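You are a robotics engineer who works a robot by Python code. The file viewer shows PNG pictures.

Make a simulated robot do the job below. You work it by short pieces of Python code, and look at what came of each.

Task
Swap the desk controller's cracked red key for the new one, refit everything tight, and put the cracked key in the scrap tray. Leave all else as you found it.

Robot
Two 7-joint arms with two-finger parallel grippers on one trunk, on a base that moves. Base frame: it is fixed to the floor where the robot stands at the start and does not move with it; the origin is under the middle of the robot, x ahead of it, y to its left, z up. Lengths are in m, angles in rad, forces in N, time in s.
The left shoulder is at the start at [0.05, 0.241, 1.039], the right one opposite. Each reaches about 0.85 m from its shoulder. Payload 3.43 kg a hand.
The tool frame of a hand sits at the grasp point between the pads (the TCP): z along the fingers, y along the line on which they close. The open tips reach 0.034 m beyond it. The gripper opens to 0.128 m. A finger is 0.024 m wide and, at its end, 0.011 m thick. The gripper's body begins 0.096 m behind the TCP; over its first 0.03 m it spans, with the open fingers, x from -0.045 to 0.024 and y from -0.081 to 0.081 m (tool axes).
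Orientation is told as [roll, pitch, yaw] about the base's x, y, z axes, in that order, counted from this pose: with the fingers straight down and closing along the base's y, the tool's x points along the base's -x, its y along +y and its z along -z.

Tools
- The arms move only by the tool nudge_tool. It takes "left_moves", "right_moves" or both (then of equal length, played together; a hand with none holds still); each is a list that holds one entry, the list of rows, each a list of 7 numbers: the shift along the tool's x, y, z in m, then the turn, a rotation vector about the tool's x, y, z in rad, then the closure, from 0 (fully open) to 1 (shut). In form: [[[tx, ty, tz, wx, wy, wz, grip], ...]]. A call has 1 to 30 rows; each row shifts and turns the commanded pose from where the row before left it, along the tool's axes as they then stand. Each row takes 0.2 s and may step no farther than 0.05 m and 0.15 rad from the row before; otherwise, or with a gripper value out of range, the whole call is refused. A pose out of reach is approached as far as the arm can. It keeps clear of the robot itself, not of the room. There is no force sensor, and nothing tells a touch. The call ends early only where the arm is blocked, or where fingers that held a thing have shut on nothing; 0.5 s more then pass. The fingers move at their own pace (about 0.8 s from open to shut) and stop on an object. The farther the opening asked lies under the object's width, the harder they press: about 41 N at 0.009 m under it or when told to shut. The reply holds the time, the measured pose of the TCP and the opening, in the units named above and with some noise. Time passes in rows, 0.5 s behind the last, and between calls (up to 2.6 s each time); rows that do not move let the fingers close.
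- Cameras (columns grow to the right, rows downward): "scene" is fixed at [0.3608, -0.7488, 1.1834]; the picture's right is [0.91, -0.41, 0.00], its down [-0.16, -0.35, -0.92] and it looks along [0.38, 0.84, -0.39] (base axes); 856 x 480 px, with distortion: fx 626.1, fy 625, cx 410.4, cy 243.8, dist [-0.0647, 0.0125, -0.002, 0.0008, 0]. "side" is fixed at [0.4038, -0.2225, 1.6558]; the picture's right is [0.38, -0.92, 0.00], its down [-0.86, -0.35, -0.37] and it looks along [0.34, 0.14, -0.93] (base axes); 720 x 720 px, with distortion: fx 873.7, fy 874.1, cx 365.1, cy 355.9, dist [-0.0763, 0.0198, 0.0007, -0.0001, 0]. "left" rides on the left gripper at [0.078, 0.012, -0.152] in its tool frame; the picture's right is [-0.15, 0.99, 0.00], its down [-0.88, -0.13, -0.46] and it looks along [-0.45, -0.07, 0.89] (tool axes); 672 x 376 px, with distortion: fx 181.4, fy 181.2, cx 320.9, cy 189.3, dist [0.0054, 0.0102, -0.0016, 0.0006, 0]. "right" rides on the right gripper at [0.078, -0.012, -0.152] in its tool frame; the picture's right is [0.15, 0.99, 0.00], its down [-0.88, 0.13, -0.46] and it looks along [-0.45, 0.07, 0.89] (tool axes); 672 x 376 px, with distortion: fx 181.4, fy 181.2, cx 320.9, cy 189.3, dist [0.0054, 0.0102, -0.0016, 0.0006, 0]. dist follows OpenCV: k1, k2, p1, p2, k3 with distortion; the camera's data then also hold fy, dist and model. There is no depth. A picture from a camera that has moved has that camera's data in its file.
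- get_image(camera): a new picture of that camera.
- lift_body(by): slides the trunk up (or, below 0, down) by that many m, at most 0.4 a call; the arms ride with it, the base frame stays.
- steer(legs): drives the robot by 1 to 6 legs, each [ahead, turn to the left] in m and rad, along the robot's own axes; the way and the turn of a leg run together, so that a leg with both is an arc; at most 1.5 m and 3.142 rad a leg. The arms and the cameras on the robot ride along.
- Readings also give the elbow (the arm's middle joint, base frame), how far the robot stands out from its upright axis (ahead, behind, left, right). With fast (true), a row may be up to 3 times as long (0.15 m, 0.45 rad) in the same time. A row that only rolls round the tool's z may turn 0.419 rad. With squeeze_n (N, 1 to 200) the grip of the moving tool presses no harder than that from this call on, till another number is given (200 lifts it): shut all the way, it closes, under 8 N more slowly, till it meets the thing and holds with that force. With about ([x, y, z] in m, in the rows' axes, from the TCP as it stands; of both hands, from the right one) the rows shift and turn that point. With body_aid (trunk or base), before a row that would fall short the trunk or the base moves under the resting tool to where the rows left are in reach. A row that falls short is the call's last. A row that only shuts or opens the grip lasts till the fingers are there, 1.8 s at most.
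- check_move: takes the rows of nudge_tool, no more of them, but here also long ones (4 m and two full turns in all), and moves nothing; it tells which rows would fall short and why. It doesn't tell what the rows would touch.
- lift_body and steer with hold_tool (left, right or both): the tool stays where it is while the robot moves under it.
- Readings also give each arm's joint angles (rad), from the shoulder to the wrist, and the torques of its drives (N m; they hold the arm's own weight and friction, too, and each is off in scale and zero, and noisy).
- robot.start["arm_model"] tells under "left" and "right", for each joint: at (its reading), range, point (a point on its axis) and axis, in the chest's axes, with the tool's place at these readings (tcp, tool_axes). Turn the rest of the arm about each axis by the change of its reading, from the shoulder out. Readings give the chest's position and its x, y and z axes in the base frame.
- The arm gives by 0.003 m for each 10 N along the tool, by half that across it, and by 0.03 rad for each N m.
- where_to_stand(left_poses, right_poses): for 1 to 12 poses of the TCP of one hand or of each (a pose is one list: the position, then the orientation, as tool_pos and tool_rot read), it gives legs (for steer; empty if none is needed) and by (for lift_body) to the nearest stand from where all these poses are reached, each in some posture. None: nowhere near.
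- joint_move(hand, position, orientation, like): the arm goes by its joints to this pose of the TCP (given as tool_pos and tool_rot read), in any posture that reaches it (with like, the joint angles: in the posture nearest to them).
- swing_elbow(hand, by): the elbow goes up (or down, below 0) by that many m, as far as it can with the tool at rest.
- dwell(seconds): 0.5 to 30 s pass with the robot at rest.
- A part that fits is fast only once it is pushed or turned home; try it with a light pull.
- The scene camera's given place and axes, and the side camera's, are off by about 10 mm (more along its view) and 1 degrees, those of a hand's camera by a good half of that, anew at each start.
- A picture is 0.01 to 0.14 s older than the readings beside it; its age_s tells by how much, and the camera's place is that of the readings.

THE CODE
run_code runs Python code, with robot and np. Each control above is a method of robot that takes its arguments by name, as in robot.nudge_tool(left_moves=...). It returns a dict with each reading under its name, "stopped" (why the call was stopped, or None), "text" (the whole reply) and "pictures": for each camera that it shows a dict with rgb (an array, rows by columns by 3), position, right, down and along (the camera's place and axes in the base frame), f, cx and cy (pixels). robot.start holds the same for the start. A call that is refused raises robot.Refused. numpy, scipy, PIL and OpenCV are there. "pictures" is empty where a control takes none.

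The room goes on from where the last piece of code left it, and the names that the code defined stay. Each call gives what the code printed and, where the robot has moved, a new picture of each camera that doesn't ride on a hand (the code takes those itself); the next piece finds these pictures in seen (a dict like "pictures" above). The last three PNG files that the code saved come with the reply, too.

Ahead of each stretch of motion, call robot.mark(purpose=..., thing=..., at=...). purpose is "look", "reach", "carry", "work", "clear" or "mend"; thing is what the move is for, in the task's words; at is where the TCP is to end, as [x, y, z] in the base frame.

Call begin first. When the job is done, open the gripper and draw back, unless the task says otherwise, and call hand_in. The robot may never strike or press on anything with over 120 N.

Request:
begin()

```text
The code runs in /workdir/runs/start0.
time_s: 0.0
left_tool_pos: [0.5202, 0.2326, 0.9589]
left_tool_rot: [0.0, 0.0, 0.0]
left_opening: 0.1278
left_joint angles: [1.777, 0.646, -1.386, 1.37, -1.464, 1.904, -2.384]
left_joint torques: [13.67, 0.34, 5.9, -0.71, -0.19, 0.01, 0.15]
left_elbow: [0.3042, 0.4122, 1.0968]
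right_tool_pos: [0.4819, -0.2556, 0.9974]
right_tool_rot: [0.0, -0.001, 0.0]
right_opening: 0.128
right_joint angles: [1.815, 0.754, -1.304, 1.508, -1.403, 2.011, -2.325]
right_joint torques: [16.83, -2.14, 6.09, 0.19, -0.15, 0.21, -0.09]
right_elbow: [0.2803, -0.4375, 1.1014]
trunk travel left (down, up): [-0.21, 0.191]
robot x, y, heading: [-0.0015, 0.0001, 0.002]
stands out: [0.57, 0.28, 0.48, 0.508]
chest position: [-0.0009, 0.0001, 1.0378]
chest axes: [[1.0, 0.0, 0.0], [0.0, 1.0, 0.0], [0.0, 0.0, 1.0]]
at 0 s; pictures: scene, side
```

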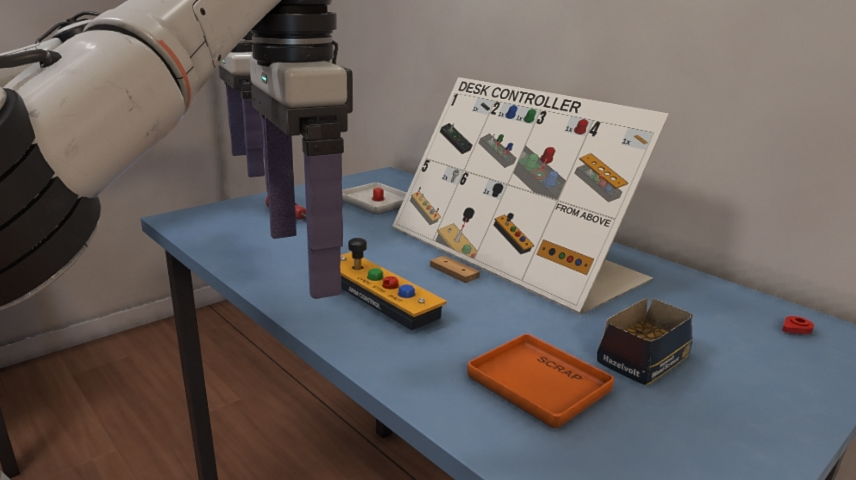

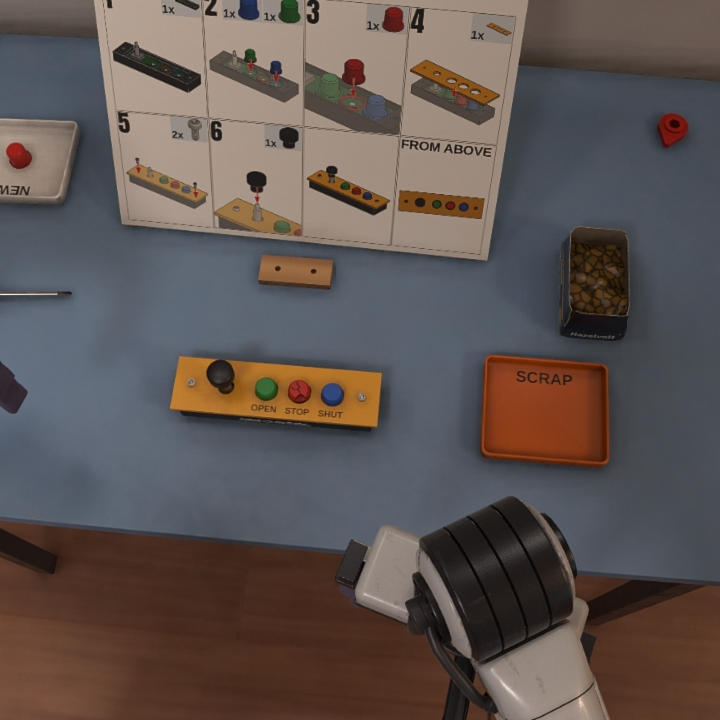

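```python
from PIL import Image
import cv2, json
print(robot.start.keys())
print(robot.start['arm_model'])
P={}
for c in ['scene','side','left','right']:
    r=robot.get_image(camera=c)
    p=r['pictures'][c]; P[c]=p
    print(c,{k:v for k,v in p.items() if k!='rgb'})
def save(a,name,s=1):
    im=Image.fromarray(a)
    if s!=1: im=im.resize((int(im.width*s),int(im.height*s)),Image.LANCZOS)
    im.save(name)
save(P['left']['rgb'],'l.png',2);save(P['right']['rgb'],'r.png',2)
save(P['side']['rgb'][0:280,80:540],'b.png',3)
```

```text
dict_keys(['stopped', 'text', 'time_s', 'left_tool_pos', 'left_tool_rot', 'left_opening', 'left_joint angles', 'left_joint torques', 'left_elbow', 'right_tool_pos', 'right_tool_rot', 'right_opening', 'right_joint angles', 'right_joint torques', 'right_elbow', 'trunk travel left (down, up)', 'robot x, y, heading', 'stands out', 'chest position', 'chest axes', 'pictures', 'arm_model'])
{'left': {'at': [1.77762, 0.6463, -1.38666, 1.37008, -1.46398, 1.90415, -2.38412], 'range': [[-1.15192, 2.96706], [-0.40143, 2.56563], [-2.56563, 2.56563], [0.03491, 2.51327], [-2.86234, 2.86234], [-2.00713, 2.00713], [-3.00197, 3.00197]], 'point': [[0.05, 0.1768, 0.0], [0.05, 0.2412, 0.0], [0.1227, 0.2972, 0.0152], [0.3031, 0.4121, 0.0568], [0.3821, 0.3648, 0.0903], [0.5222, 0.2323, 0.1571], [0.5222, 0.2323, 0.1021]], 'axis': [[0.0, -1.0, 0.0], [-0.2053, 0.0, 0.9787], [-0.7813, -0.6022, -0.1639], [0.3098, -0.1462, -0.9395], [-0.6867, 0.6491, -0.3274], [0.687, 0.7267, 0.0], [-0.0001, 0.0001, 1.0]], 'slides': [False, False, False, False, False, False, False], 'tcp': [0.5222, 0.2323, -0.0789], 'tool_axes': [[-1.0, -0.0002, -0.0001], [-0.0002, 1.0, -0.0001], [0.0001, -0.0001, -1.0]]}, 'right': {'at': [1.81549, 0.75346, -1.30463, 1.50866, -1.40377, 2.00992, -2.32443],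 'range': [[-1.15192, 2.96706], [-0.40143, 2.56563], [-2.56563, 2.56563], [0.03491, 2.51327], [-2.86234, 2.86234], [-2.00713, 2.00713], [-3.00197, 3.00197]], 'point': [[0.05, -0.1767, 0.0], [0.05, -0.2411, 0.0], [0.1158, -0.3048, 0.0164], [0.2809, -0.4392, 0.0631], [0.3538, -0.3904, 0.1069], [0.4802, -0.2558, 0.1937], [0.4802, -0.2558, 0.1387]], 'axis': [[0.0, -1.0, 0.0], [0.2422, 0.0, -0.9702], [0.7076, -0.6842, 0.1766], [-0.4083, -0.1919, 0.8925], [0.6195, 0.6598, 0.4253], [-0.729, 0.6845, 0.0], [0.0001, 0.0001, -1.0]], 'slides': [False, False, False, False, False, False, False], 'tcp': [0.4802, -0.2557, -0.0423], 'tool_axes': [[-1.0, 0.0004, -0.0001], [0.0004, 1.0, 0.0001], [0.0001, 0.0001, -1.0]]}}
scene {'position': array([ 0.3608, -0.7488,  1.1834]), 'right': array([ 0.9101, -0.4143,  0.    ]), 'down': array([-0.1607, -0.3529, -0.9218]), 'along': array([ 0.3819,  0.8389, -0.3877]), 'f': 626.1, 'cx': 410.4, 'cy': 243.8, 'fy': 625.0, 'dist': array([-0.0647,  0.0125, -0.002 ,  0.0008,  0.    ]), 'model': 'radial', 'age_s': 0.101}
side {'position': array([ 0.4038, -0.2225,  1.6558]), 'right': array([ 0.3805, -0.9248,  0.    ]), 'down': array([-0.8593, -0.3536, -0.3697]), 'along': array([ 0.3419,  0.1407, -0.9292]), 'f': 873.7, 'cx': 365.1, 'cy': 355.9, 'fy': 874.1, 'dist': array([-0.0763,  0.0198,  0.0007, -0.0001,  0.    ]), 'model': 'radial', 'age_s': 0.07}
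left {'position': array([0.4443, 0.2426, 1.1116]), 'right': array([1.466e-01, 9.892e-01, 1.000e-04]), 'down': array([ 0.8802, -0.1305,  0.4563]), 'along': array([ 0.4514, -0.0668, -0.8898]), 'f': 181.4, 'cx': 320.9, 'cy': 189.3, 'fy': 181.2, 'dist': array([ 0.0054,  0.0102, -0.0016,  0.0006,  0.    ]), 'model': 'radial', 'age_s': 0.017}
right {'position': array([ 0.403 , -0.2669,  1.1491]), 'right': array([-1.461e-01,  9.893e-01,  7.000e-04]), 'down': array([0.8801, 0.1297, 0.4567]), 'along': array([ 0.4517,  0.0674, -0.8897]), 'f': 181.4, 'cx': 320.9, 'cy': 189.3, 'fy': 181.2, 'dist': array([ 0.0054,  0.0102, -0.0016,  0.0006,  0.    ]), 'model': 'radial', 'age_s': 0.038}
at 0 s; pictures: l.png, r.png, b.png
```

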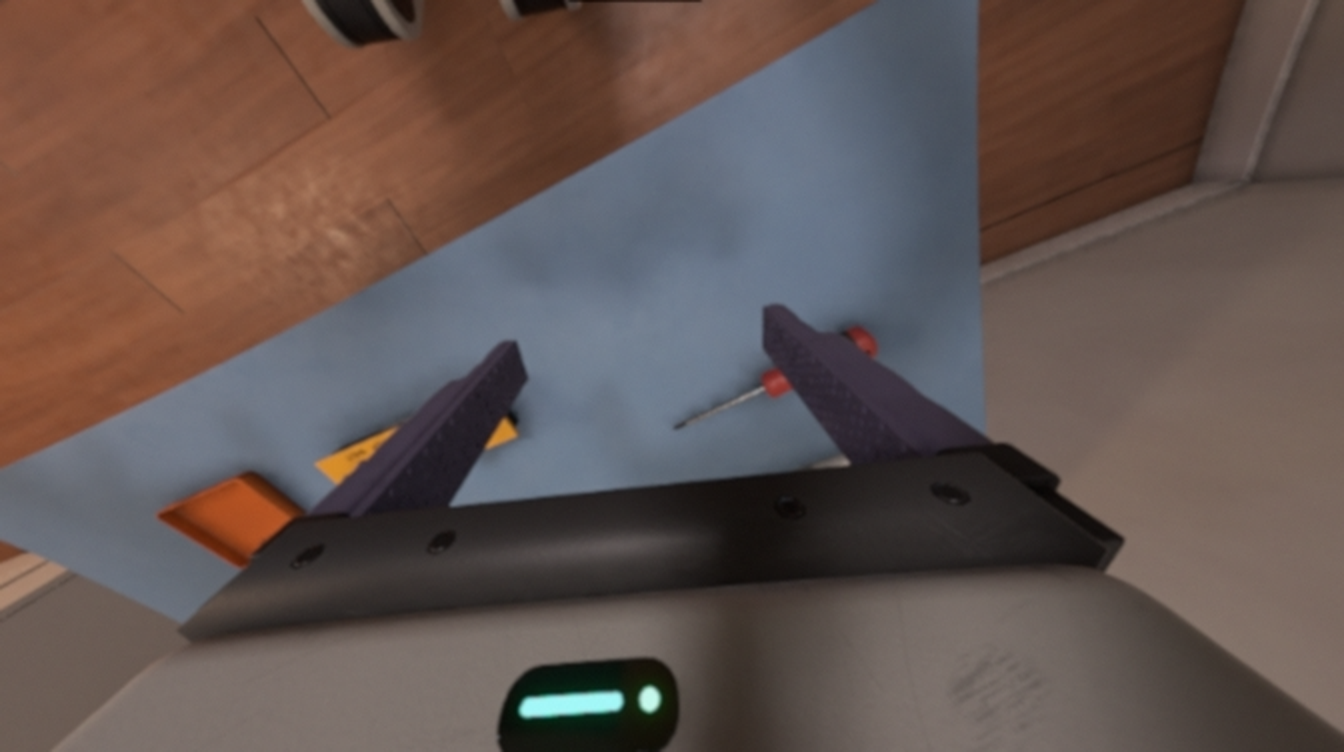

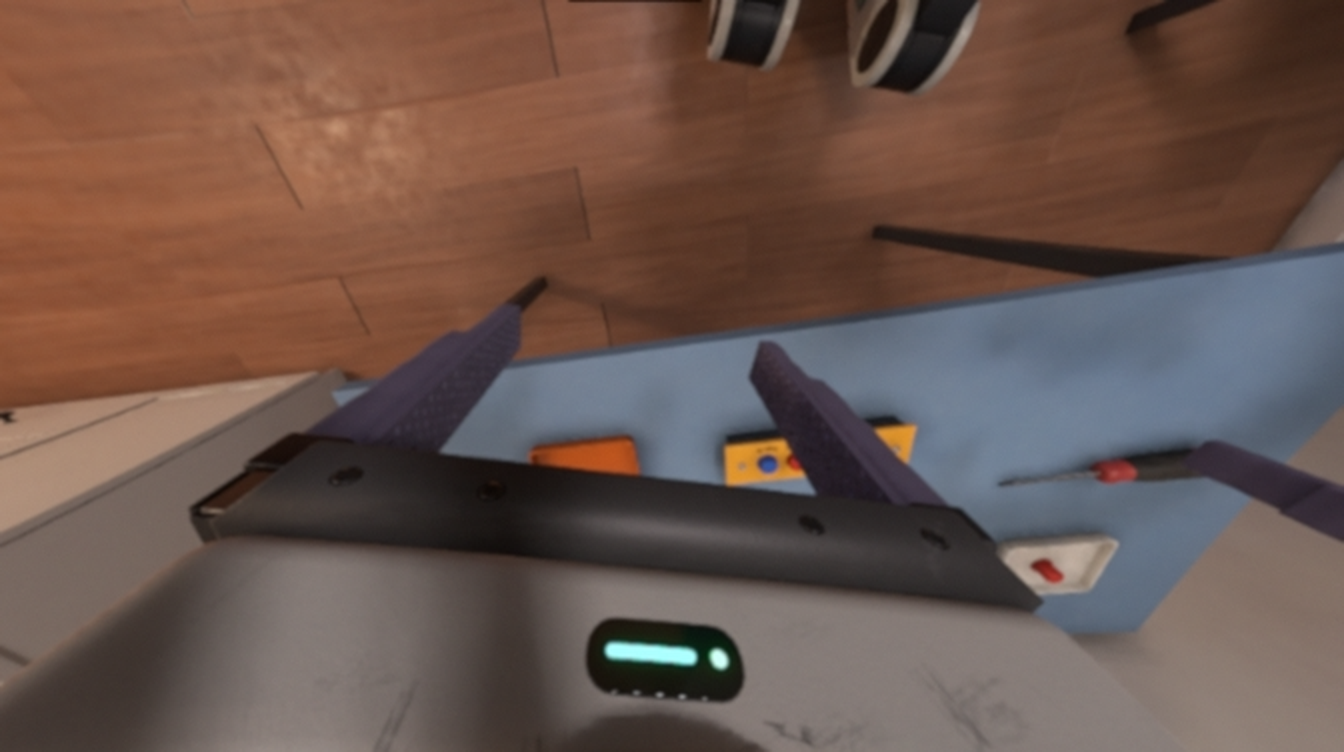

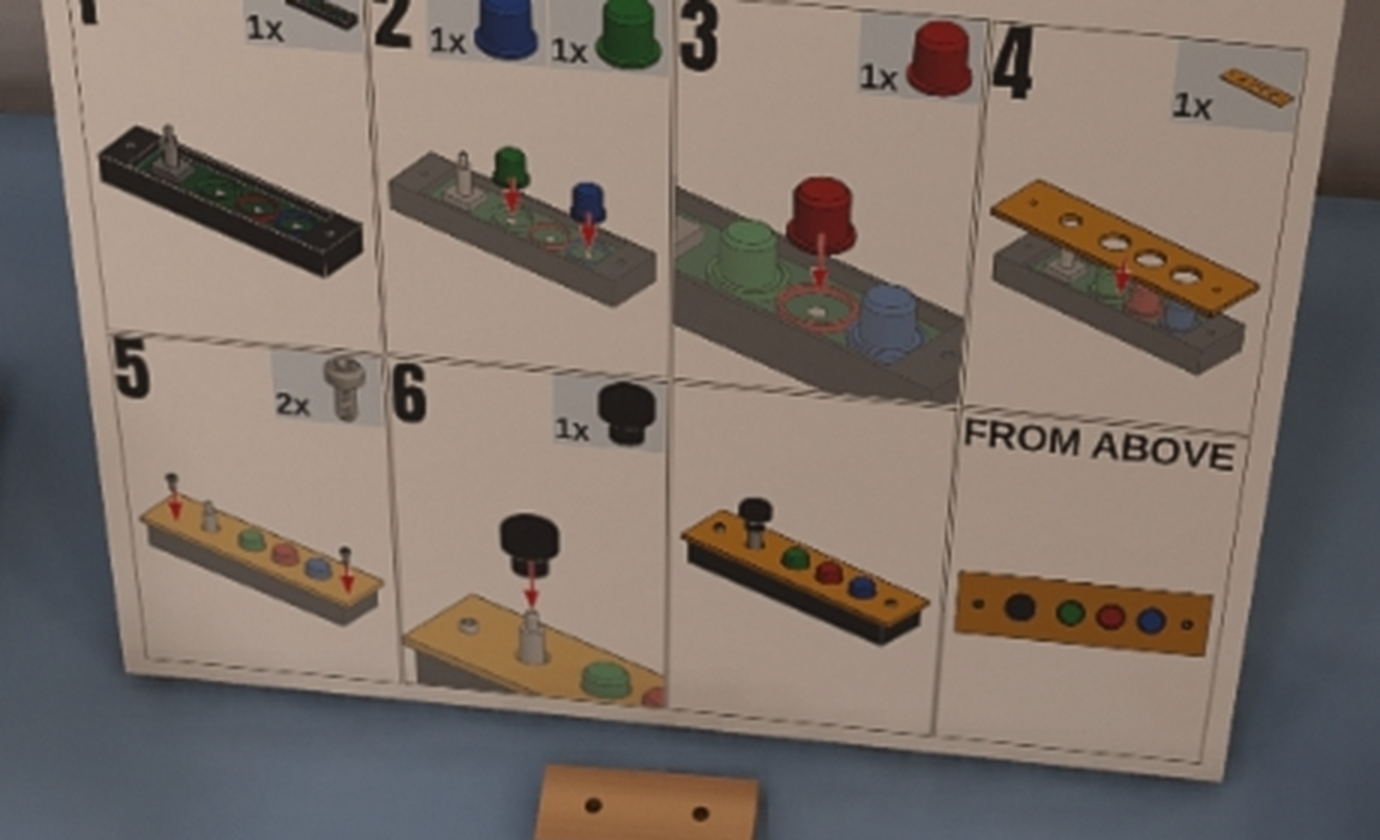

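```python
def avg(c,n=8):
    L=[robot.get_image(camera=c)['pictures'][c] for i in range(n)]
    p=dict(L[-1]); p['rgb']=np.clip(np.mean([l['rgb'].astype(float) for l in L],0)+.5,0,255).astype(np.uint8)
    for k in ['position','right','down','along']: p[k]=np.mean([l[k] for l in L],0)
    return p
for c in P: P[c]=avg(c)
P0=dict(P)
def crop(p,x0,y0,x1,y1,name,s=6,grid=0):
    a=p['rgb'][y0:y1,x0:x1]
    im=cv2.resize(a,None,fx=s,fy=s,interpolation=cv2.INTER_CUBIC)
    if grid:
        for x in range((x0//grid+1)*grid,x1,grid):
            X=int((x-x0+.5)*s); cv2.line(im,(X,0),(X,8),(255,255,0),1); cv2.putText(im,str(x),(X-12,22),0,.4,(255,255,0),1)
        for y in range((y0//grid+1)*grid,y1,grid):
            Y=int((y-y0+.5)*s); cv2.line(im,(0,Y),(8,Y),(255,255,0),1); cv2.putText(im,str(y),(10,Y+4),0,.4,(255,255,0),1)
    Image.fromarray(im).save(name)
crop(P['side'],150,230,410,450,'a.png',5,20)
crop(P['scene'],320,170,500,340,'b.png',6,20)
crop(P['scene'],385,70,680,320,'c.png',4,20)
print(robot.get_image(camera='side')['text'])
```

```text
taken
at 0 s; pictures: a.png, b.png, c.png
```

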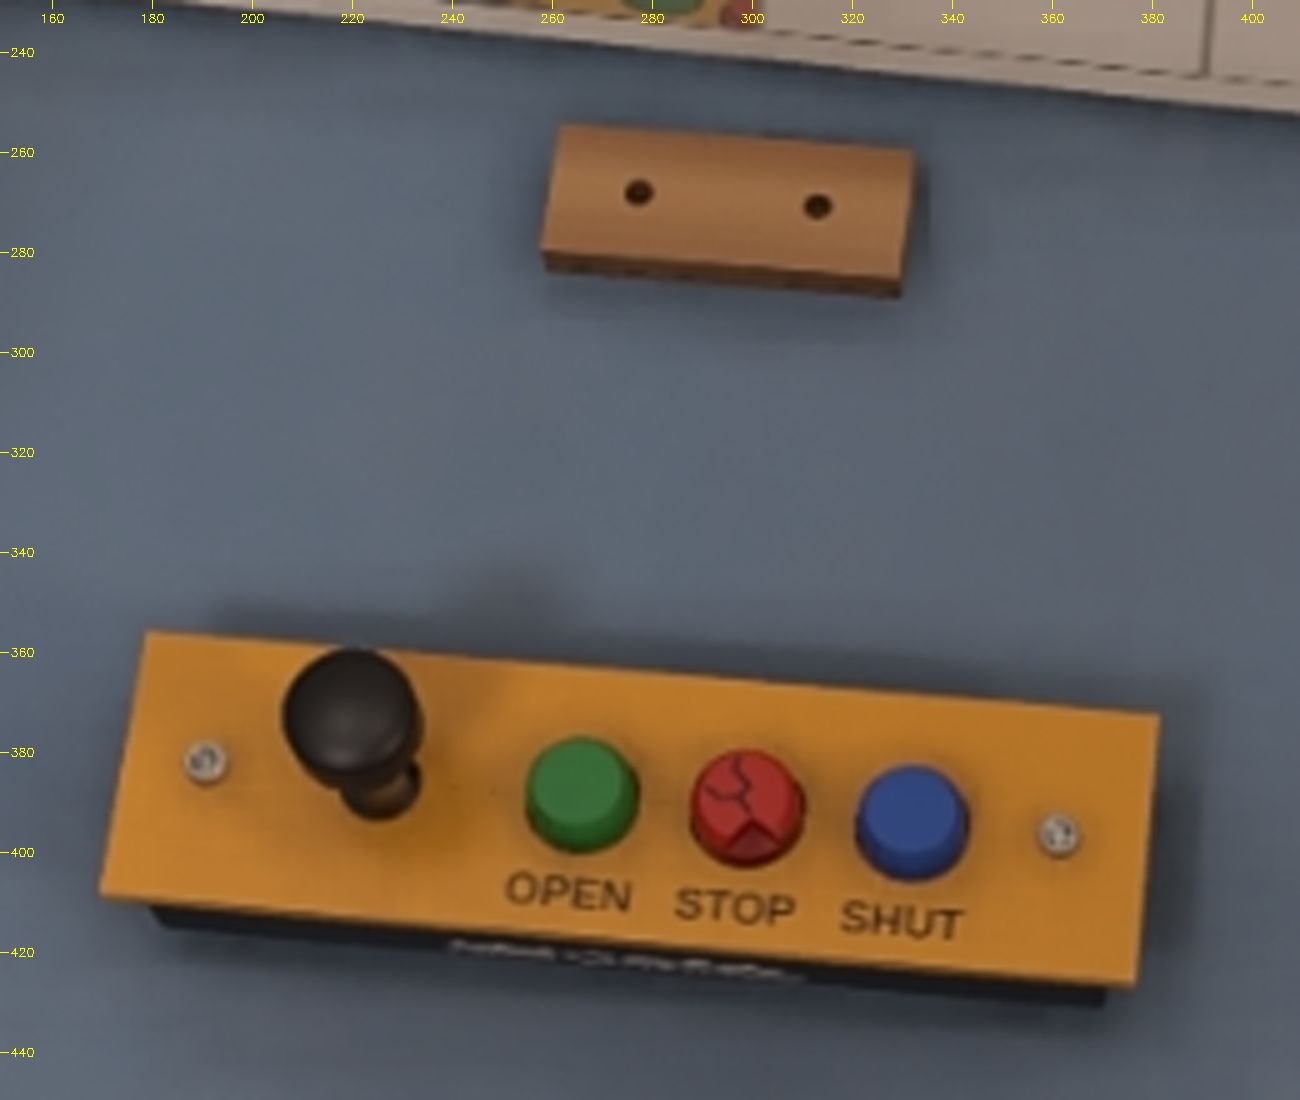

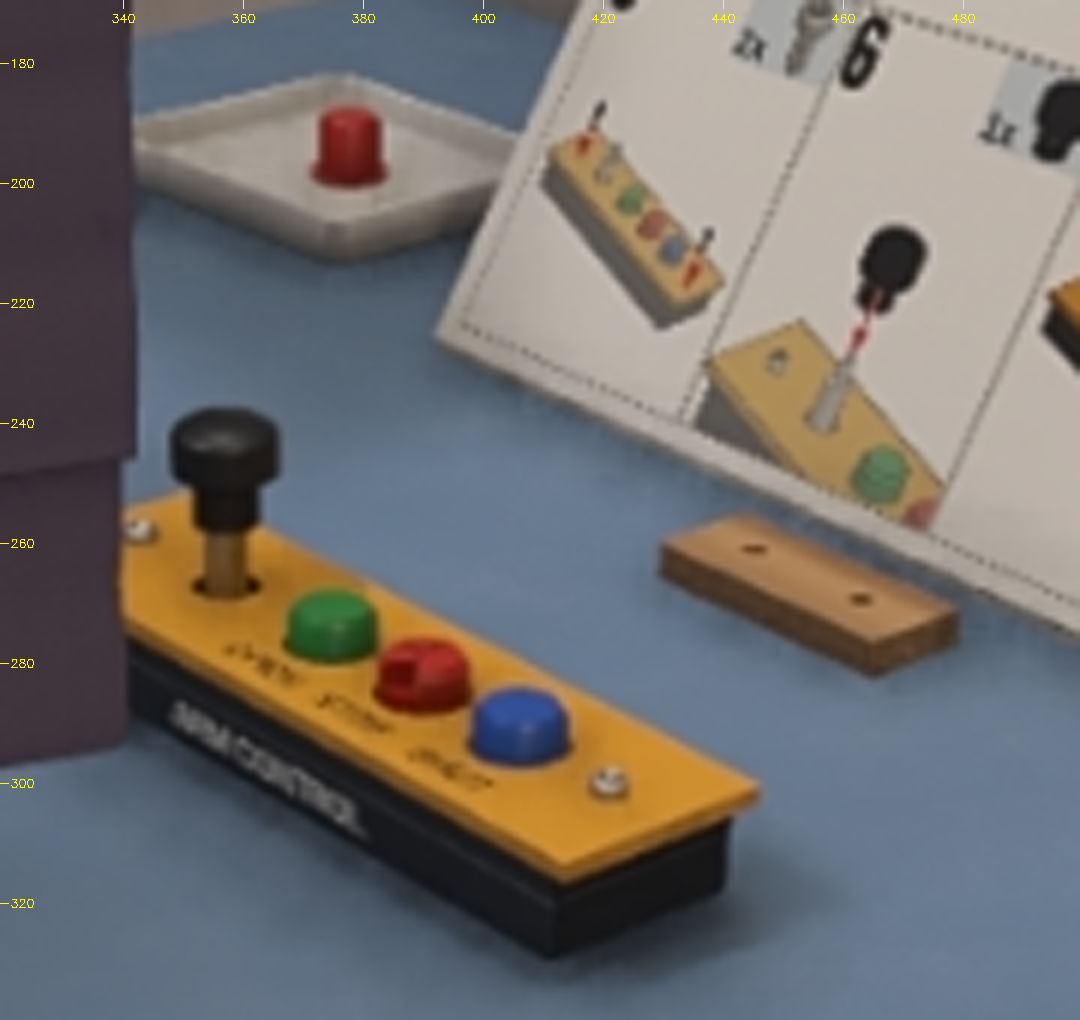

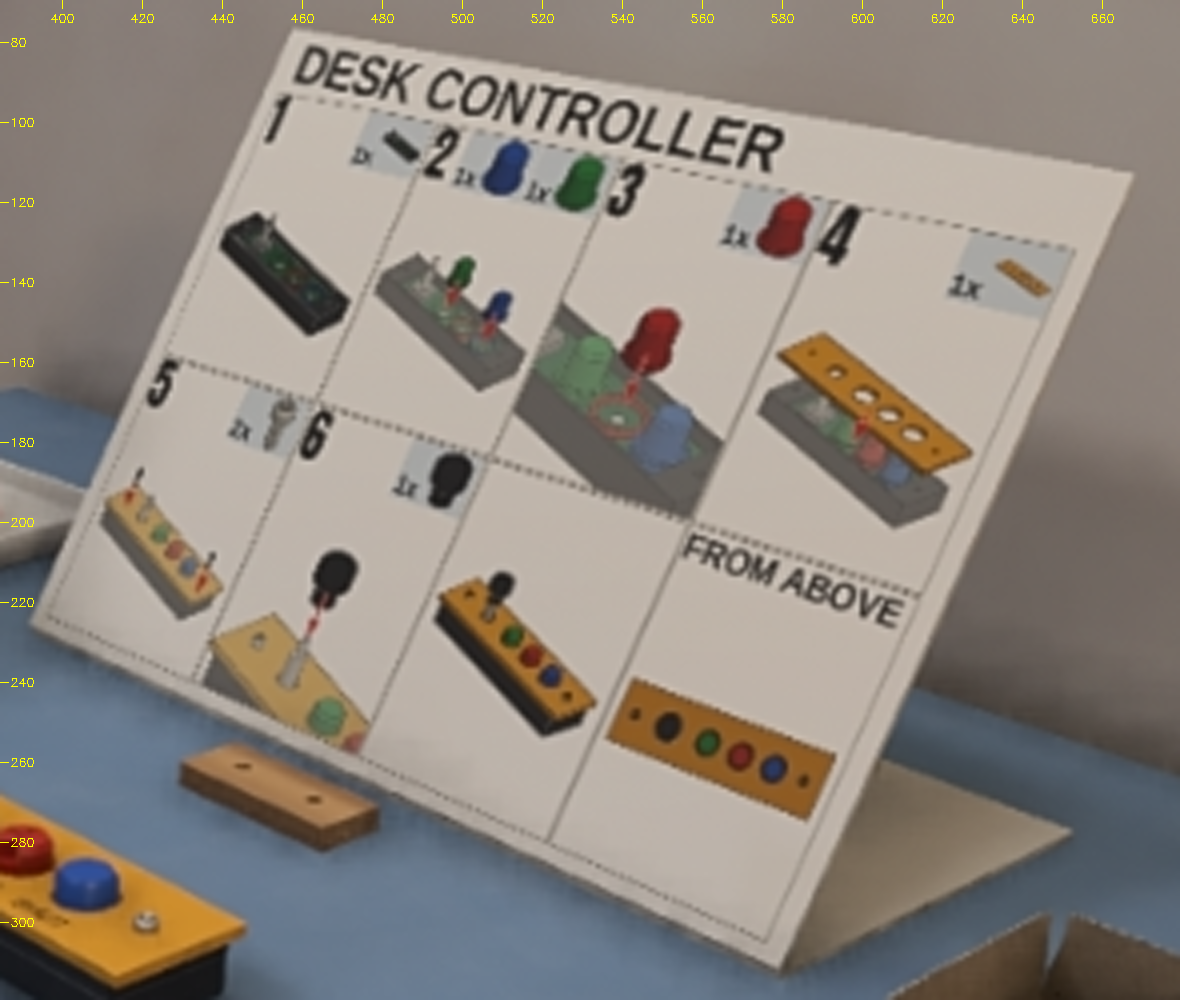

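```python
from scipy.spatial.transform import Rotation as Rot
from scipy.optimize import least_squares
np.set_printoptions(precision=4,suppress=True,linewidth=160)
def K_(p): return np.array([[p['f'],0,p['cx']],[0,p['fy'],p['cy']],[0,0,1.]])
def Rc(p):
    R=np.array([p['right'],p['down'],p['along']]).T
    u,_,v=np.linalg.svd(R); return u@v
def ray(p,uv):
    n=cv2.undistortPointsIter(np.array([[uv]],float),K_(p),np.array(p['dist']),None,None,(3,50,1e-9))[0,0]
    d=Rc(p)@np.array([n[0],n[1],1]); return np.array(p['position']),d/np.linalg.norm(d)
def proj(p,X):
    X=np.atleast_2d(X); c=(X-p['position'])@Rc(p)
    x=c[:,0]/c[:,2];y=c[:,1]/c[:,2];k1,k2,p1,p2,k3=p['dist'];r=x*x+y*y;q=1+k1*r+k2*r*r+k3*r**3
    o=np.stack([p['f']*(x*q+2*p1*x*y+p2*(r+2*x*x))+p['cx'],p['fy']*(y*q+p1*(r+2*y*y)+2*p2*x*y)+p['cy']],1)
    return o[0] if len(o)==1 else o
def tri(L):
    A=np.zeros((3,3));b=np.zeros(3)
    for p,uv in L:
        o,d=ray(p,uv);M=np.eye(3)-np.outer(d,d);A+=M;b+=M@o
    X=np.linalg.solve(A,b); return X,[proj(p,X)-uv for p,uv in L]
def onz(p,uv,z):
    o,d=ray(p,uv); return o+d*(z-o[2])/d[2]
def cz(x0,y0,s): return lambda X,Y:(x0+(X+.5)/s-.5,y0+(Y+.5)/s-.5)
a=cz(150,230,5);b=cz(320,170,6)
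pts={'scrL':(a(205,761),b(140,528)),'scrR':(a(1058,834),b(608,779)),'plFR':(a(1137,985),b(566,868)),'plBR':(a(1160,716),b(760,787)),'plBL':(a(147,631),b(187,491)),
'h1':(a(638,192),b(754,549)),'h2':(a(817,206),b(861,599)),'wBL':(a(561,124),b(747,514)),'wBR':(a(915,152),b(958,609)),'wFR':(a(900,279),b(873,643)),'wFL':(a(541,249),b(661,543)),
'green':(a(579,785),b(332,606)),'blue':(a(912,812),b(520,705)),'knob':(a(350,712),b(225,428))}
for k,(u,v) in pts.items():
    print(k,*tri([(P['side'],u),(P['scene'],v)]))
crop(P['side'],0,100,130,430,'a.png',4,20)
crop(P['right'],340,180,672,330,'b.png',4,20)
crop(P['left'],140,140,460,260,'c.png',4,20)
```

```text
scrL [0.6208 0.063  0.8052] [array([-0.1774,  0.2394]), array([ 0.2025, -0.0476])]
scrR [ 0.6707 -0.1066  0.8067] [array([-1.5716,  1.9832]), array([ 1.9407, -0.5619])]
plFR [ 0.6481 -0.1335  0.8038] [array([-1.3832,  1.7831]), array([ 1.7827, -0.5041])]
plBR [ 0.7036 -0.1155  0.8021] [array([-2.02  ,  2.4518]), array([ 2.4455, -0.7464])]
plBL [0.6427 0.0889 0.8011] [array([-0.5206,  0.6912]), array([ 0.5776, -0.1404])]
h1 [0.7848 0.0436 0.7776] [array([-1.7026,  2.0314]), array([ 1.8155, -0.5684])]
h2 [0.7962 0.0049 0.7776] [array([-2.1191,  2.4828]), array([ 2.2904, -0.7409])]
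wBL [0.7949 0.0674 0.7761] [array([-1.5583,  1.8566]), array([ 1.6345, -0.5119])]
wBR [ 0.8167 -0.0098  0.7774] [array([-2.4679,  2.8367]), array([ 2.6577, -0.887 ])]
wFR [ 0.7862 -0.0196  0.7781] [array([-2.2169,  2.5966]), array([ 2.4398, -0.7878])]
wFL [0.7642 0.0578 0.7772] [array([-1.4211,  1.7251]), array([ 1.5212, -0.4595])]
green [ 0.6428 -0.0129  0.8124] [array([-0.6418,  0.8463]), array([ 0.7571, -0.1966])]
blue [ 0.6623 -0.0782  0.813 ] [array([-1.2527,  1.6032]), array([ 1.521 , -0.4276])]
knob [0.6315 0.028  0.8433] [array([-0.0982,  0.1297]), array([ 0.1106, -0.0272])]
at 0 s; pictures: a.png, b.png, c.png
```

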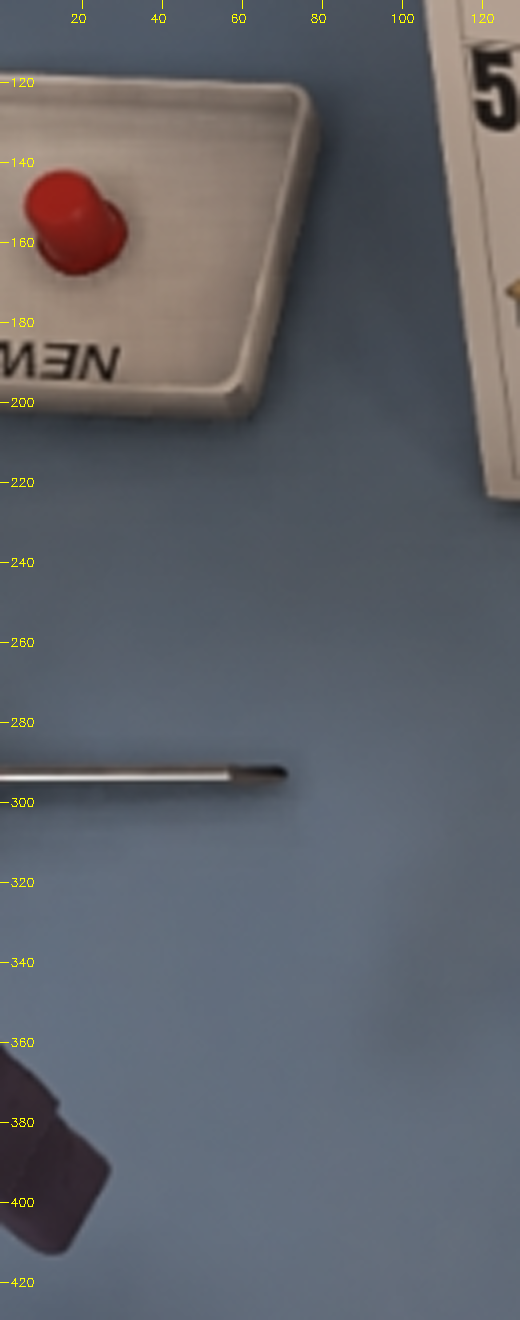

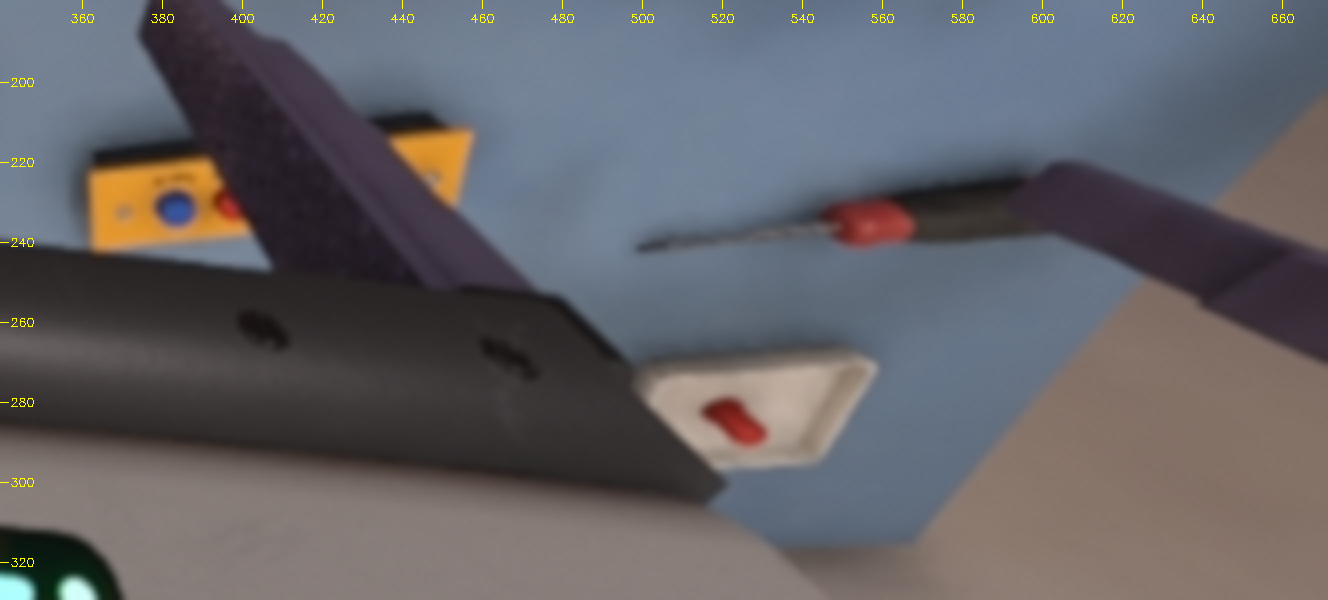

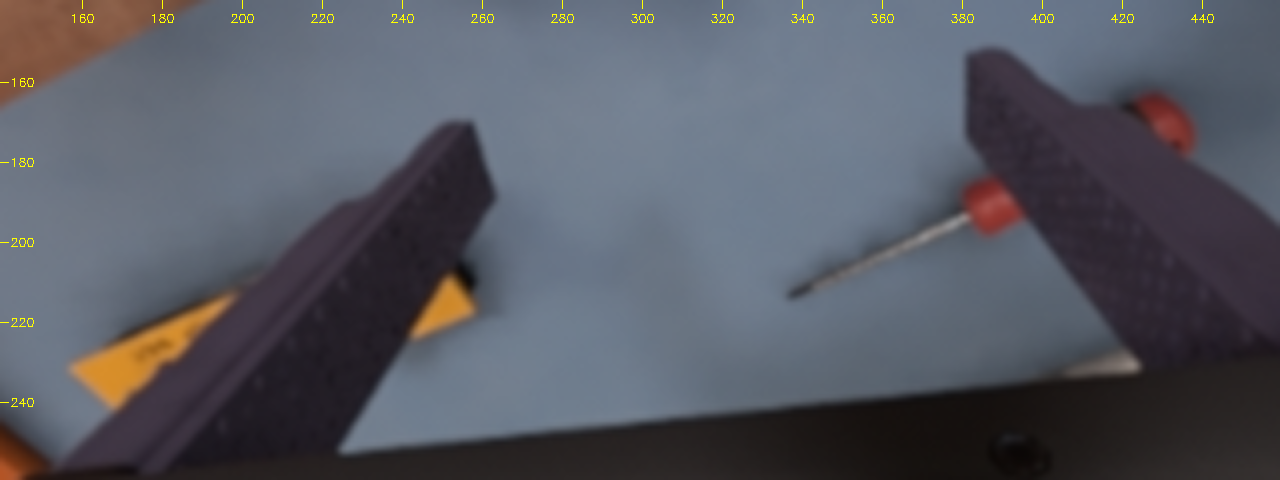

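```python
r=robot.get_image(camera='left'); print(r.keys())
L=[robot.get_image(camera='left')['pictures']['left'] for i in range(12)]
print(np.array([np.r_[l['position'],l['right'],l['along']] for l in L]))
print(np.std([l['rgb'].astype(float) for l in L],0).mean())
S=P['side'];C=P['scene']
zt=0.767
for n,uv in {'edgeL':(5,518),'edgeM':(330,548),'edgeR':(715,579),'boardL':(122,224),'boardR':(488,260),'scrapBL':(485,355),'scrapBR':(609,363),'scrapFR':(609,465),'scrapFL':(481,457),'tip':(71,293),'shaft':(0,293),'newbase':(19,157)}.items(): print(n,onz(S,uv,zt+(0.015 if 'scrap' in n else 0)))
print('newtop',tri([(S,(15,150)),(C,b(350,117))]))
print('boardL',tri([(S,(122,224)),(C,b(435,338))]))
for n,uv in {'tip':(336,214),'hfront':(381,193),'hend':(437,169),'tedge':(490,170),'tedge2':(488,10),'front':(400,22),'front2':(100,185),'wheel':(185,23)}.items(): print(n,onz(P['left'],uv,zt+.01 if n!='wheel' else 0.05))
print(onz(P['right'],(450,45),0.05),onz(P['right'],(320,0),0.3))
crop(P['right'],250,0,520,80,'a.png',4,20)
crop(P['scene'],230,170,350,250,'b.png',8,20)
```

```text
dict_keys(['stopped', 'text', 'taken', 'pictures'])
[[ 0.4443  0.2426  1.1116  0.1466  0.9892  0.0001  0.4514 -0.0668 -0.8898]
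 [ 0.4443  0.2426  1.1116  0.1466  0.9892  0.0001  0.4514 -0.0668 -0.8898]
 [ 0.4443  0.2426  1.1116  0.1466  0.9892  0.0001  0.4514 -0.0668 -0.8898]
 [ 0.4443  0.2426  1.1116  0.1466  0.9892  0.0001  0.4514 -0.0668 -0.8898]
 [ 0.4443  0.2426  1.1116  0.1466  0.9892  0.0001  0.4514 -0.0668 -0.8898]
 [ 0.4443  0.2426  1.1116  0.1466  0.9892  0.0001  0.4514 -0.0668 -0.8898]
 [ 0.4443  0.2426  1.1116  0.1466  0.9892  0.0001  0.4514 -0.0668 -0.8898]
 [ 0.4443  0.2426  1.1116  0.1466  0.9892  0.0001  0.4514 -0.0668 -0.8898]
 [ 0.4443  0.2426  1.1116  0.1466  0.9892  0.0001  0.4514 -0.0668 -0.8898]
 [ 0.4443  0.2426  1.1116  0.1466  0.9892  0.0001  0.4514 -0.0668 -0.8898]
 [ 0.4443  0.2426  1.1116  0.1466  0.9892  0.0001  0.4514 -0.0668 -0.8898]
 [ 0.4443  0.2426  1.1116  0.1466  0.9892  0.0001  0.4514 -0.0668 -0.8898]]
3.885714180642381
edgeL [0.4226 0.1878 0.767 ]
edgeM [ 0.5243 -0.1346  0.767 ]
edgeR [ 0.6414 -0.5065  0.767 ]
boardL [0.7764 0.2395 0.767 ]
boardR [ 0.8941 -0.1733  0.767 ]
scrapBL [ 0.7755 -0.2094  0.782 ]
scrapBR [ 0.8179 -0.3368  0.782 ]
scrapFR [ 0.7091 -0.3691  0.782 ]
scrapFL [ 0.6671 -0.2434  0.782 ]
tip [0.6748 0.2508 0.767 ]
shaft [0.6437 0.3274 0.767 ]
newbase [0.8121 0.404  0.767 ]
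newtop (array([0.8096, 0.3991, 0.788 ]), [array([ 0.1496, -0.1806]), array([-0.132 ,  0.0355])])
boardL (array([0.7744, 0.2385, 0.7692]), [array([-0.5293,  0.6515]), array([ 0.5163, -0.1434])])
tip [0.6803 0.2417 0.777 ]
hfront [0.6412 0.3406 0.777 ]
hend [0.6034 0.448  0.777 ]
tedge [0.621  0.5483 0.777 ]
tedge2 [0.3803 0.4781 0.777 ]
front [0.3718 0.3643 0.777 ]
front2 [ 0.5406 -0.2181  0.777 ]
wheel [ 0.0838 -0.3082  0.05  ]
[0.1073 0.3118 0.05  ] [ 0.1229 -0.3111  0.3   ]
at 0 s; pictures: a.png, b.png
```

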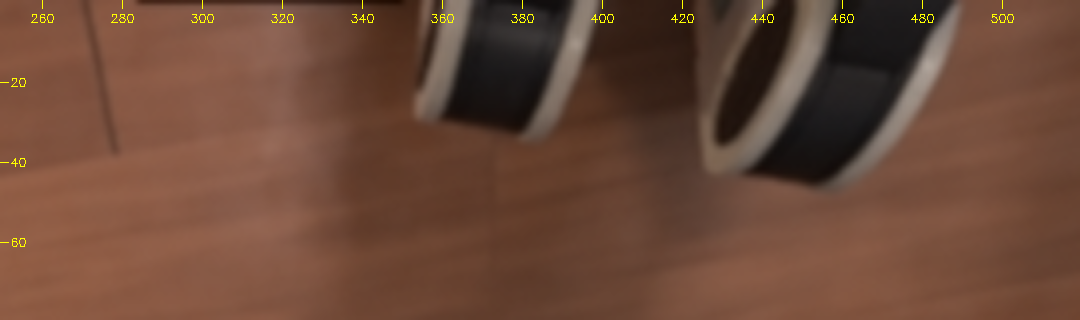

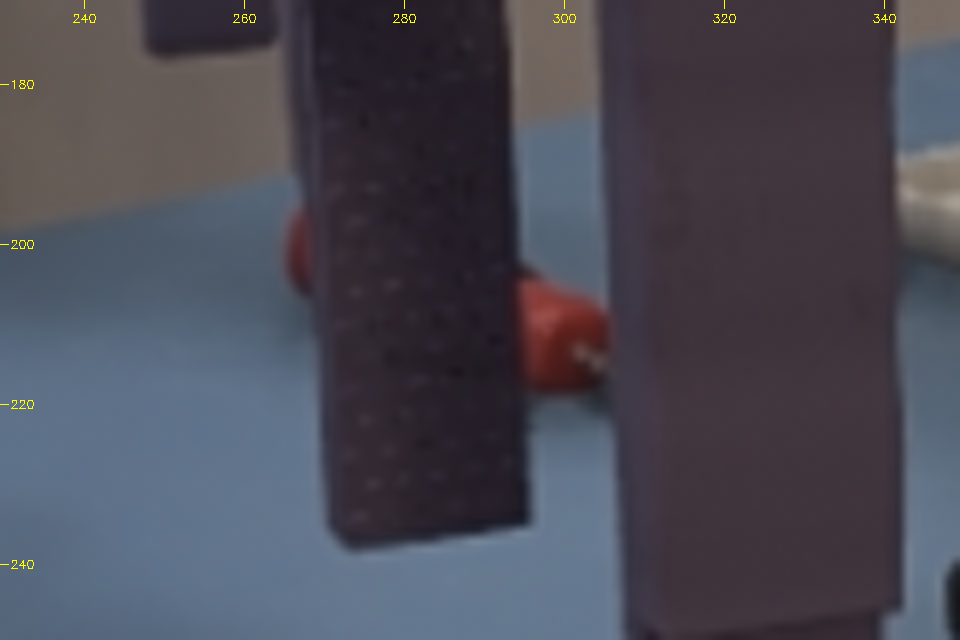

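```python
print(onz(P['right'],(438,116),0),onz(P['right'],(566,13),0),onz(S,(55,565),0),onz(C,(383,435),0),onz(C,(12,475),0))
y=np.radians(106.4)
LP=[[0.63,0.028,0.86,0,0,y],[0.67,-0.107,0.836,0,0,y],[0.796,0.005,0.815,0,0,y],[0.81,0.40,0.81,0,0,y],[0.63,0.37,0.805,0,0,y]]
RP=[[0.62,0.063,0.98,0,0,-2],[0.67,-0.107,0.98,0,0,-2],[0.785,0.044,0.96,0,0,-2]]
print(robot.where_to_stand(left_poses=LP,right_poses=RP)['text'])
AM=robot.start['arm_model']
def fk(h,q,full=False):
    m=AM[h];T=np.eye(4);pts=[]
    for i in range(7):
        p=np.array(m['point'][i]);ax=np.array(m['axis'][i]);ax=ax/np.linalg.norm(ax)
        pts.append(T[:3,:3]@p+T[:3,3])
        R=Rot.from_rotvec(ax*(q[i]-m['at'][i])).as_matrix();A=np.eye(4);A[:3,:3]=R;A[:3,3]=p-R@p;T=T@A
    u,_,v=np.linalg.svd(np.array(m['tool_axes']).T)
    o=(T[:3,:3]@np.array(m['tcp'])+T[:3,3],T[:3,:3]@(u@v))
    return o+(np.array(pts),) if full else o
for h in ['left','right']:
    p=np.array(AM[h]['point']);print(np.linalg.norm(p[3]-p[1]),np.linalg.norm(p[5]-p[3]))
    q=list(AM[h]['at']);q[3]=0.035;pp=fk(h,q,True)[2];print(np.linalg.norm(pp[5]-pp[1]))
    q[3]=2.5;pp=fk(h,q,True)[2];print(np.linalg.norm(pp[5]-pp[1]))
print(tri([(S,(527,14)),(C,(654,132))]))
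print(robot.check_move(left_moves=[[[0,0,0.01,0,0,0,0]]]))
```

```text
[0.4094 0.4282 0.    ] [-0.0608  0.7866  0.    ] [0.3986 0.4075 0.    ] [0.8753 0.5691 0.    ] [-0.0874  0.8078  0.    ]
legs: [[0.3, 0.0]]
by: 0.1
0.31063267696750774 0.30065418673286426
0.6105815616317252
0.23052116053561506
0.31070891522452326 0.30068656438224833
0.6106921598787631
0.2305232800667424
(array([ 1.02  , -0.1279,  1.0023]), [array([-9.579 ,  8.7264]), array([ 8.204 , -4.3893])])
{'stopped': None, 'text': 'every row is in reach', 'every row is in reach': '', 'pictures': {}}
at 0 s; pictures: scene, side
```

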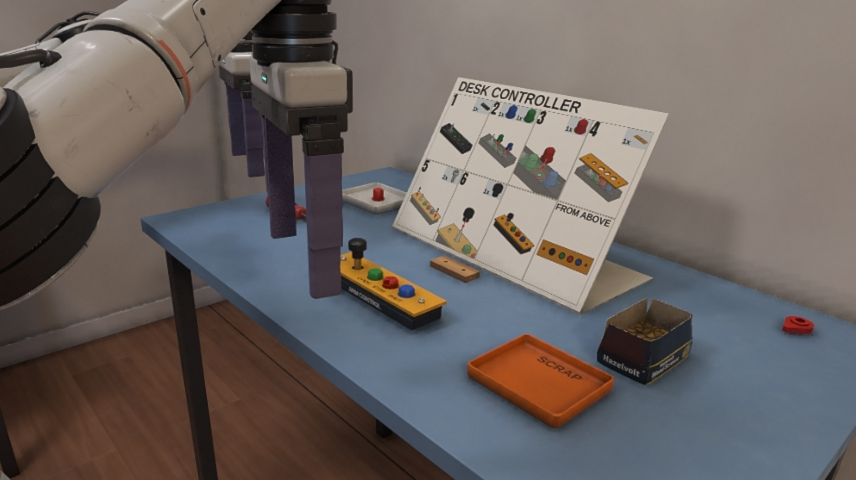

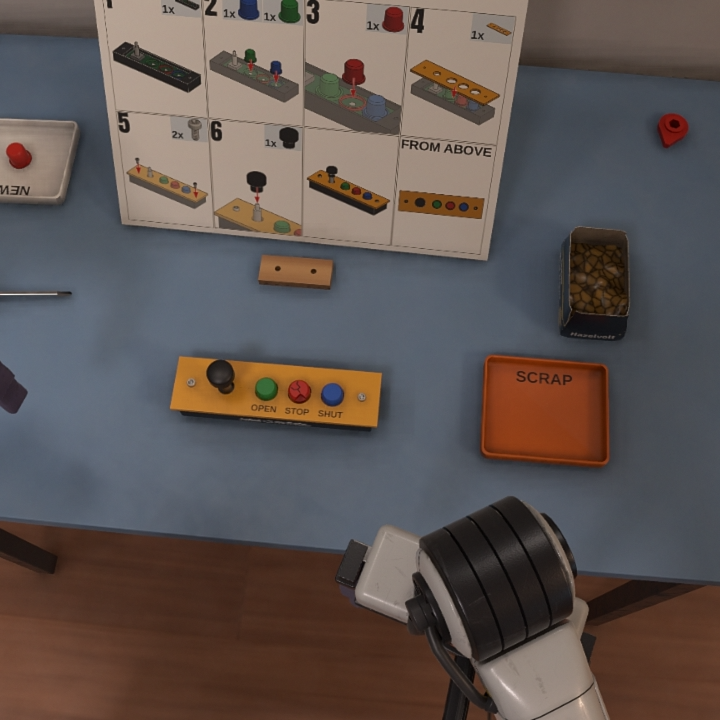

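```python
print(tri([(P['left'],(185,21)),(P['right'],(371,32))]))
print(tri([(P['left'],(270,8)),(P['right'],(443,44))]))
crop(P['scene'],120,200,480,480,'a.png',3,20)
```

```text
(array([ 0.1967, -0.1318,  0.3852]), [array([0.6066, 1.4493]), array([ 0.416 , -1.2331])])
(array([0.191 , 0.1236, 0.3607]), [array([0.0245, 0.1428]), array([ 0.0642, -0.1108])])
at 0 s; pictures: a.png
```

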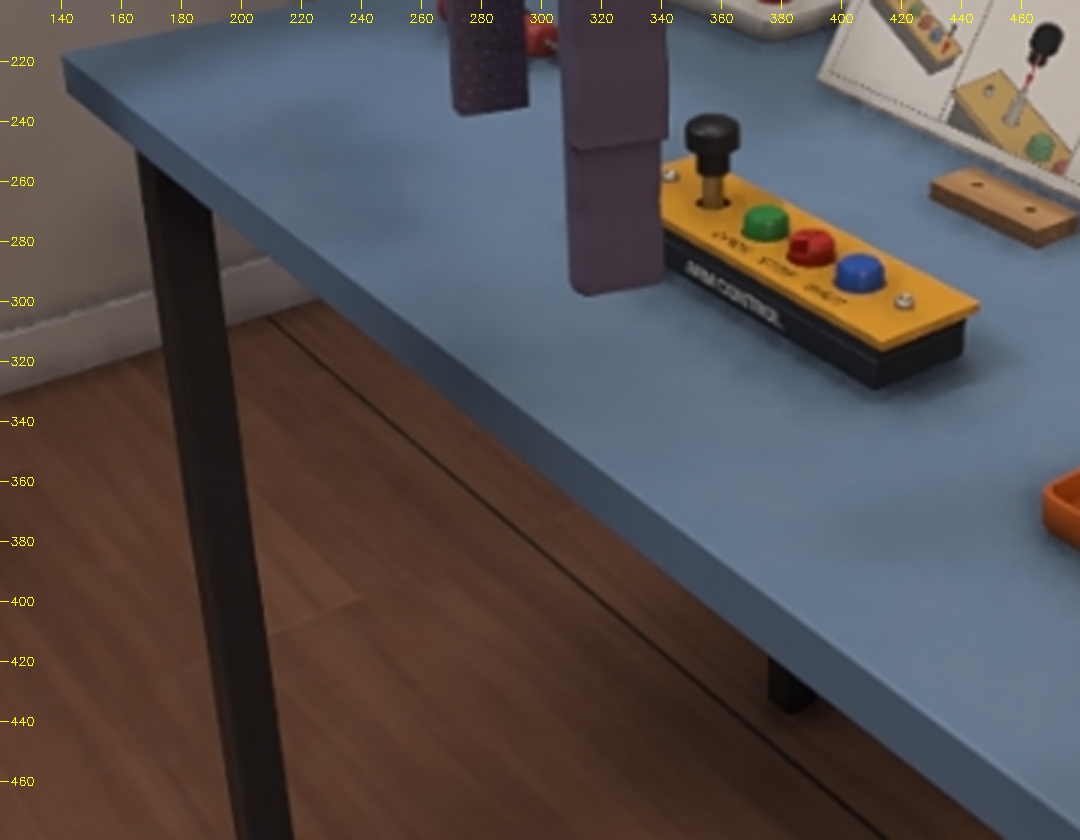

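```python
R0=np.array([[-1,0,0],[0,1,0],[0,0,-1.]])
def rpy2R(e): return Rot.from_euler('xyz',e).as_matrix()@R0
def R2rpy(R): return Rot.from_matrix(R@R0.T).as_euler('xyz')
def rd(r): return {k:v for k,v in r.items() if k not in('pictures','arm_model')}
SN=[{'r':rd(robot.start),'P':P0,'cmd':None}]
last=rd(robot.start); CMD=None
import copy
def snap(n=8):
    global P
    P={c:avg(c,n) for c in ['scene','side','left','right']}
    SN.append({'r':last,'P':P,'cmd':copy.deepcopy(CMD)}); print('snap',len(SN)-1); return P
robot.mark(purpose='reach',thing='desk controller',at=[0.79,0.233,1.079])
last=rd(robot.lift_body(by=0.12)); print(last['text']); snap()
last=rd(robot.steer(legs=[[0.27,0.0]])); print(last['text']); snap()
save(P['left']['rgb'],'l.png',2);save(P['right']['rgb'],'r.png',2)
```

```text
time_s: 2.1
left_tool_pos: [0.5226, 0.2329, 1.0781]
left_tool_rot: [0.0, 0.0, 0.0]
left_opening: 0.1278
left_joint angles: [1.777, 0.648, -1.388, 1.372, -1.464, 1.902, -2.384]
left_joint torques: [14.13, -0.31, 6.27, -1.11, -0.12, 0.05, 0.12]
left_elbow: [0.3035, 0.4121, 1.2137]
right_tool_pos: [0.4805, -0.2565, 1.1152]
right_tool_rot: [0.0, -0.001, -0.002]
right_opening: 0.128
right_joint angles: [1.815, 0.756, -1.309, 1.511, -1.403, 2.007, -2.323]
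right_joint torques: [17.68, -2.52, 6.43, -0.17, 0.01, 0.27, -0.22]
right_elbow: [0.2812, -0.44, 1.2226]
trunk travel left (down, up): [-0.33, 0.071]
robot x, y, heading: [-0.0015, 0.0001, 0.002]
stands out: [0.571, 0.28, 0.48, 0.509]
chest position: [0.001, 0.001, 1.1587]
chest axes: [[1.0, 0.0, -0.0002], [0.0, 1.0, 0.0], [0.0002, 0.0, 1.0]]
snap 1
time_s: 4.3
left_tool_pos: [0.7897, 0.2336, 1.0785]
left_tool_rot: [0.0, 0.0, 0.002]
left_opening: 0.1278
left_joint angles: [1.777, 0.646, -1.388, 1.37, -1.464, 1.902, -2.384]
left_joint torques: [13.48, 0.4, 5.89, -0.93, -0.18, 0.02, 0.12]
left_elbow: [0.571, 0.4133, 1.2159]
right_tool_pos: [0.7488, -0.254, 1.1174]
right_tool_rot: [0.0, -0.001, 0.001]
right_opening: 0.128
right_joint angles: [1.817, 0.754, -1.307, 1.51, -1.401, 2.007, -2.323]
right_joint torques: [16.75, -1.53, 6.23, 0.03, -0.12, 0.23, -0.18]
right_elbow: [0.5496, -0.4367, 1.2213]
trunk travel left (down, up): [-0.33, 0.071]
robot x, y, heading: [0.2665, 0.003, 0.002]
stands out: [0.571, 0.28, 0.48, 0.508]
chest position: [0.2682, -0.0, 1.1591]
chest axes: [[1.0, 0.0025, -0.0004], [-0.0025, 1.0, 0.0], [0.0004, 0.0, 1.0]]
snap 2
at 4 s; pictures: scene, side, l.png, r.png
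```

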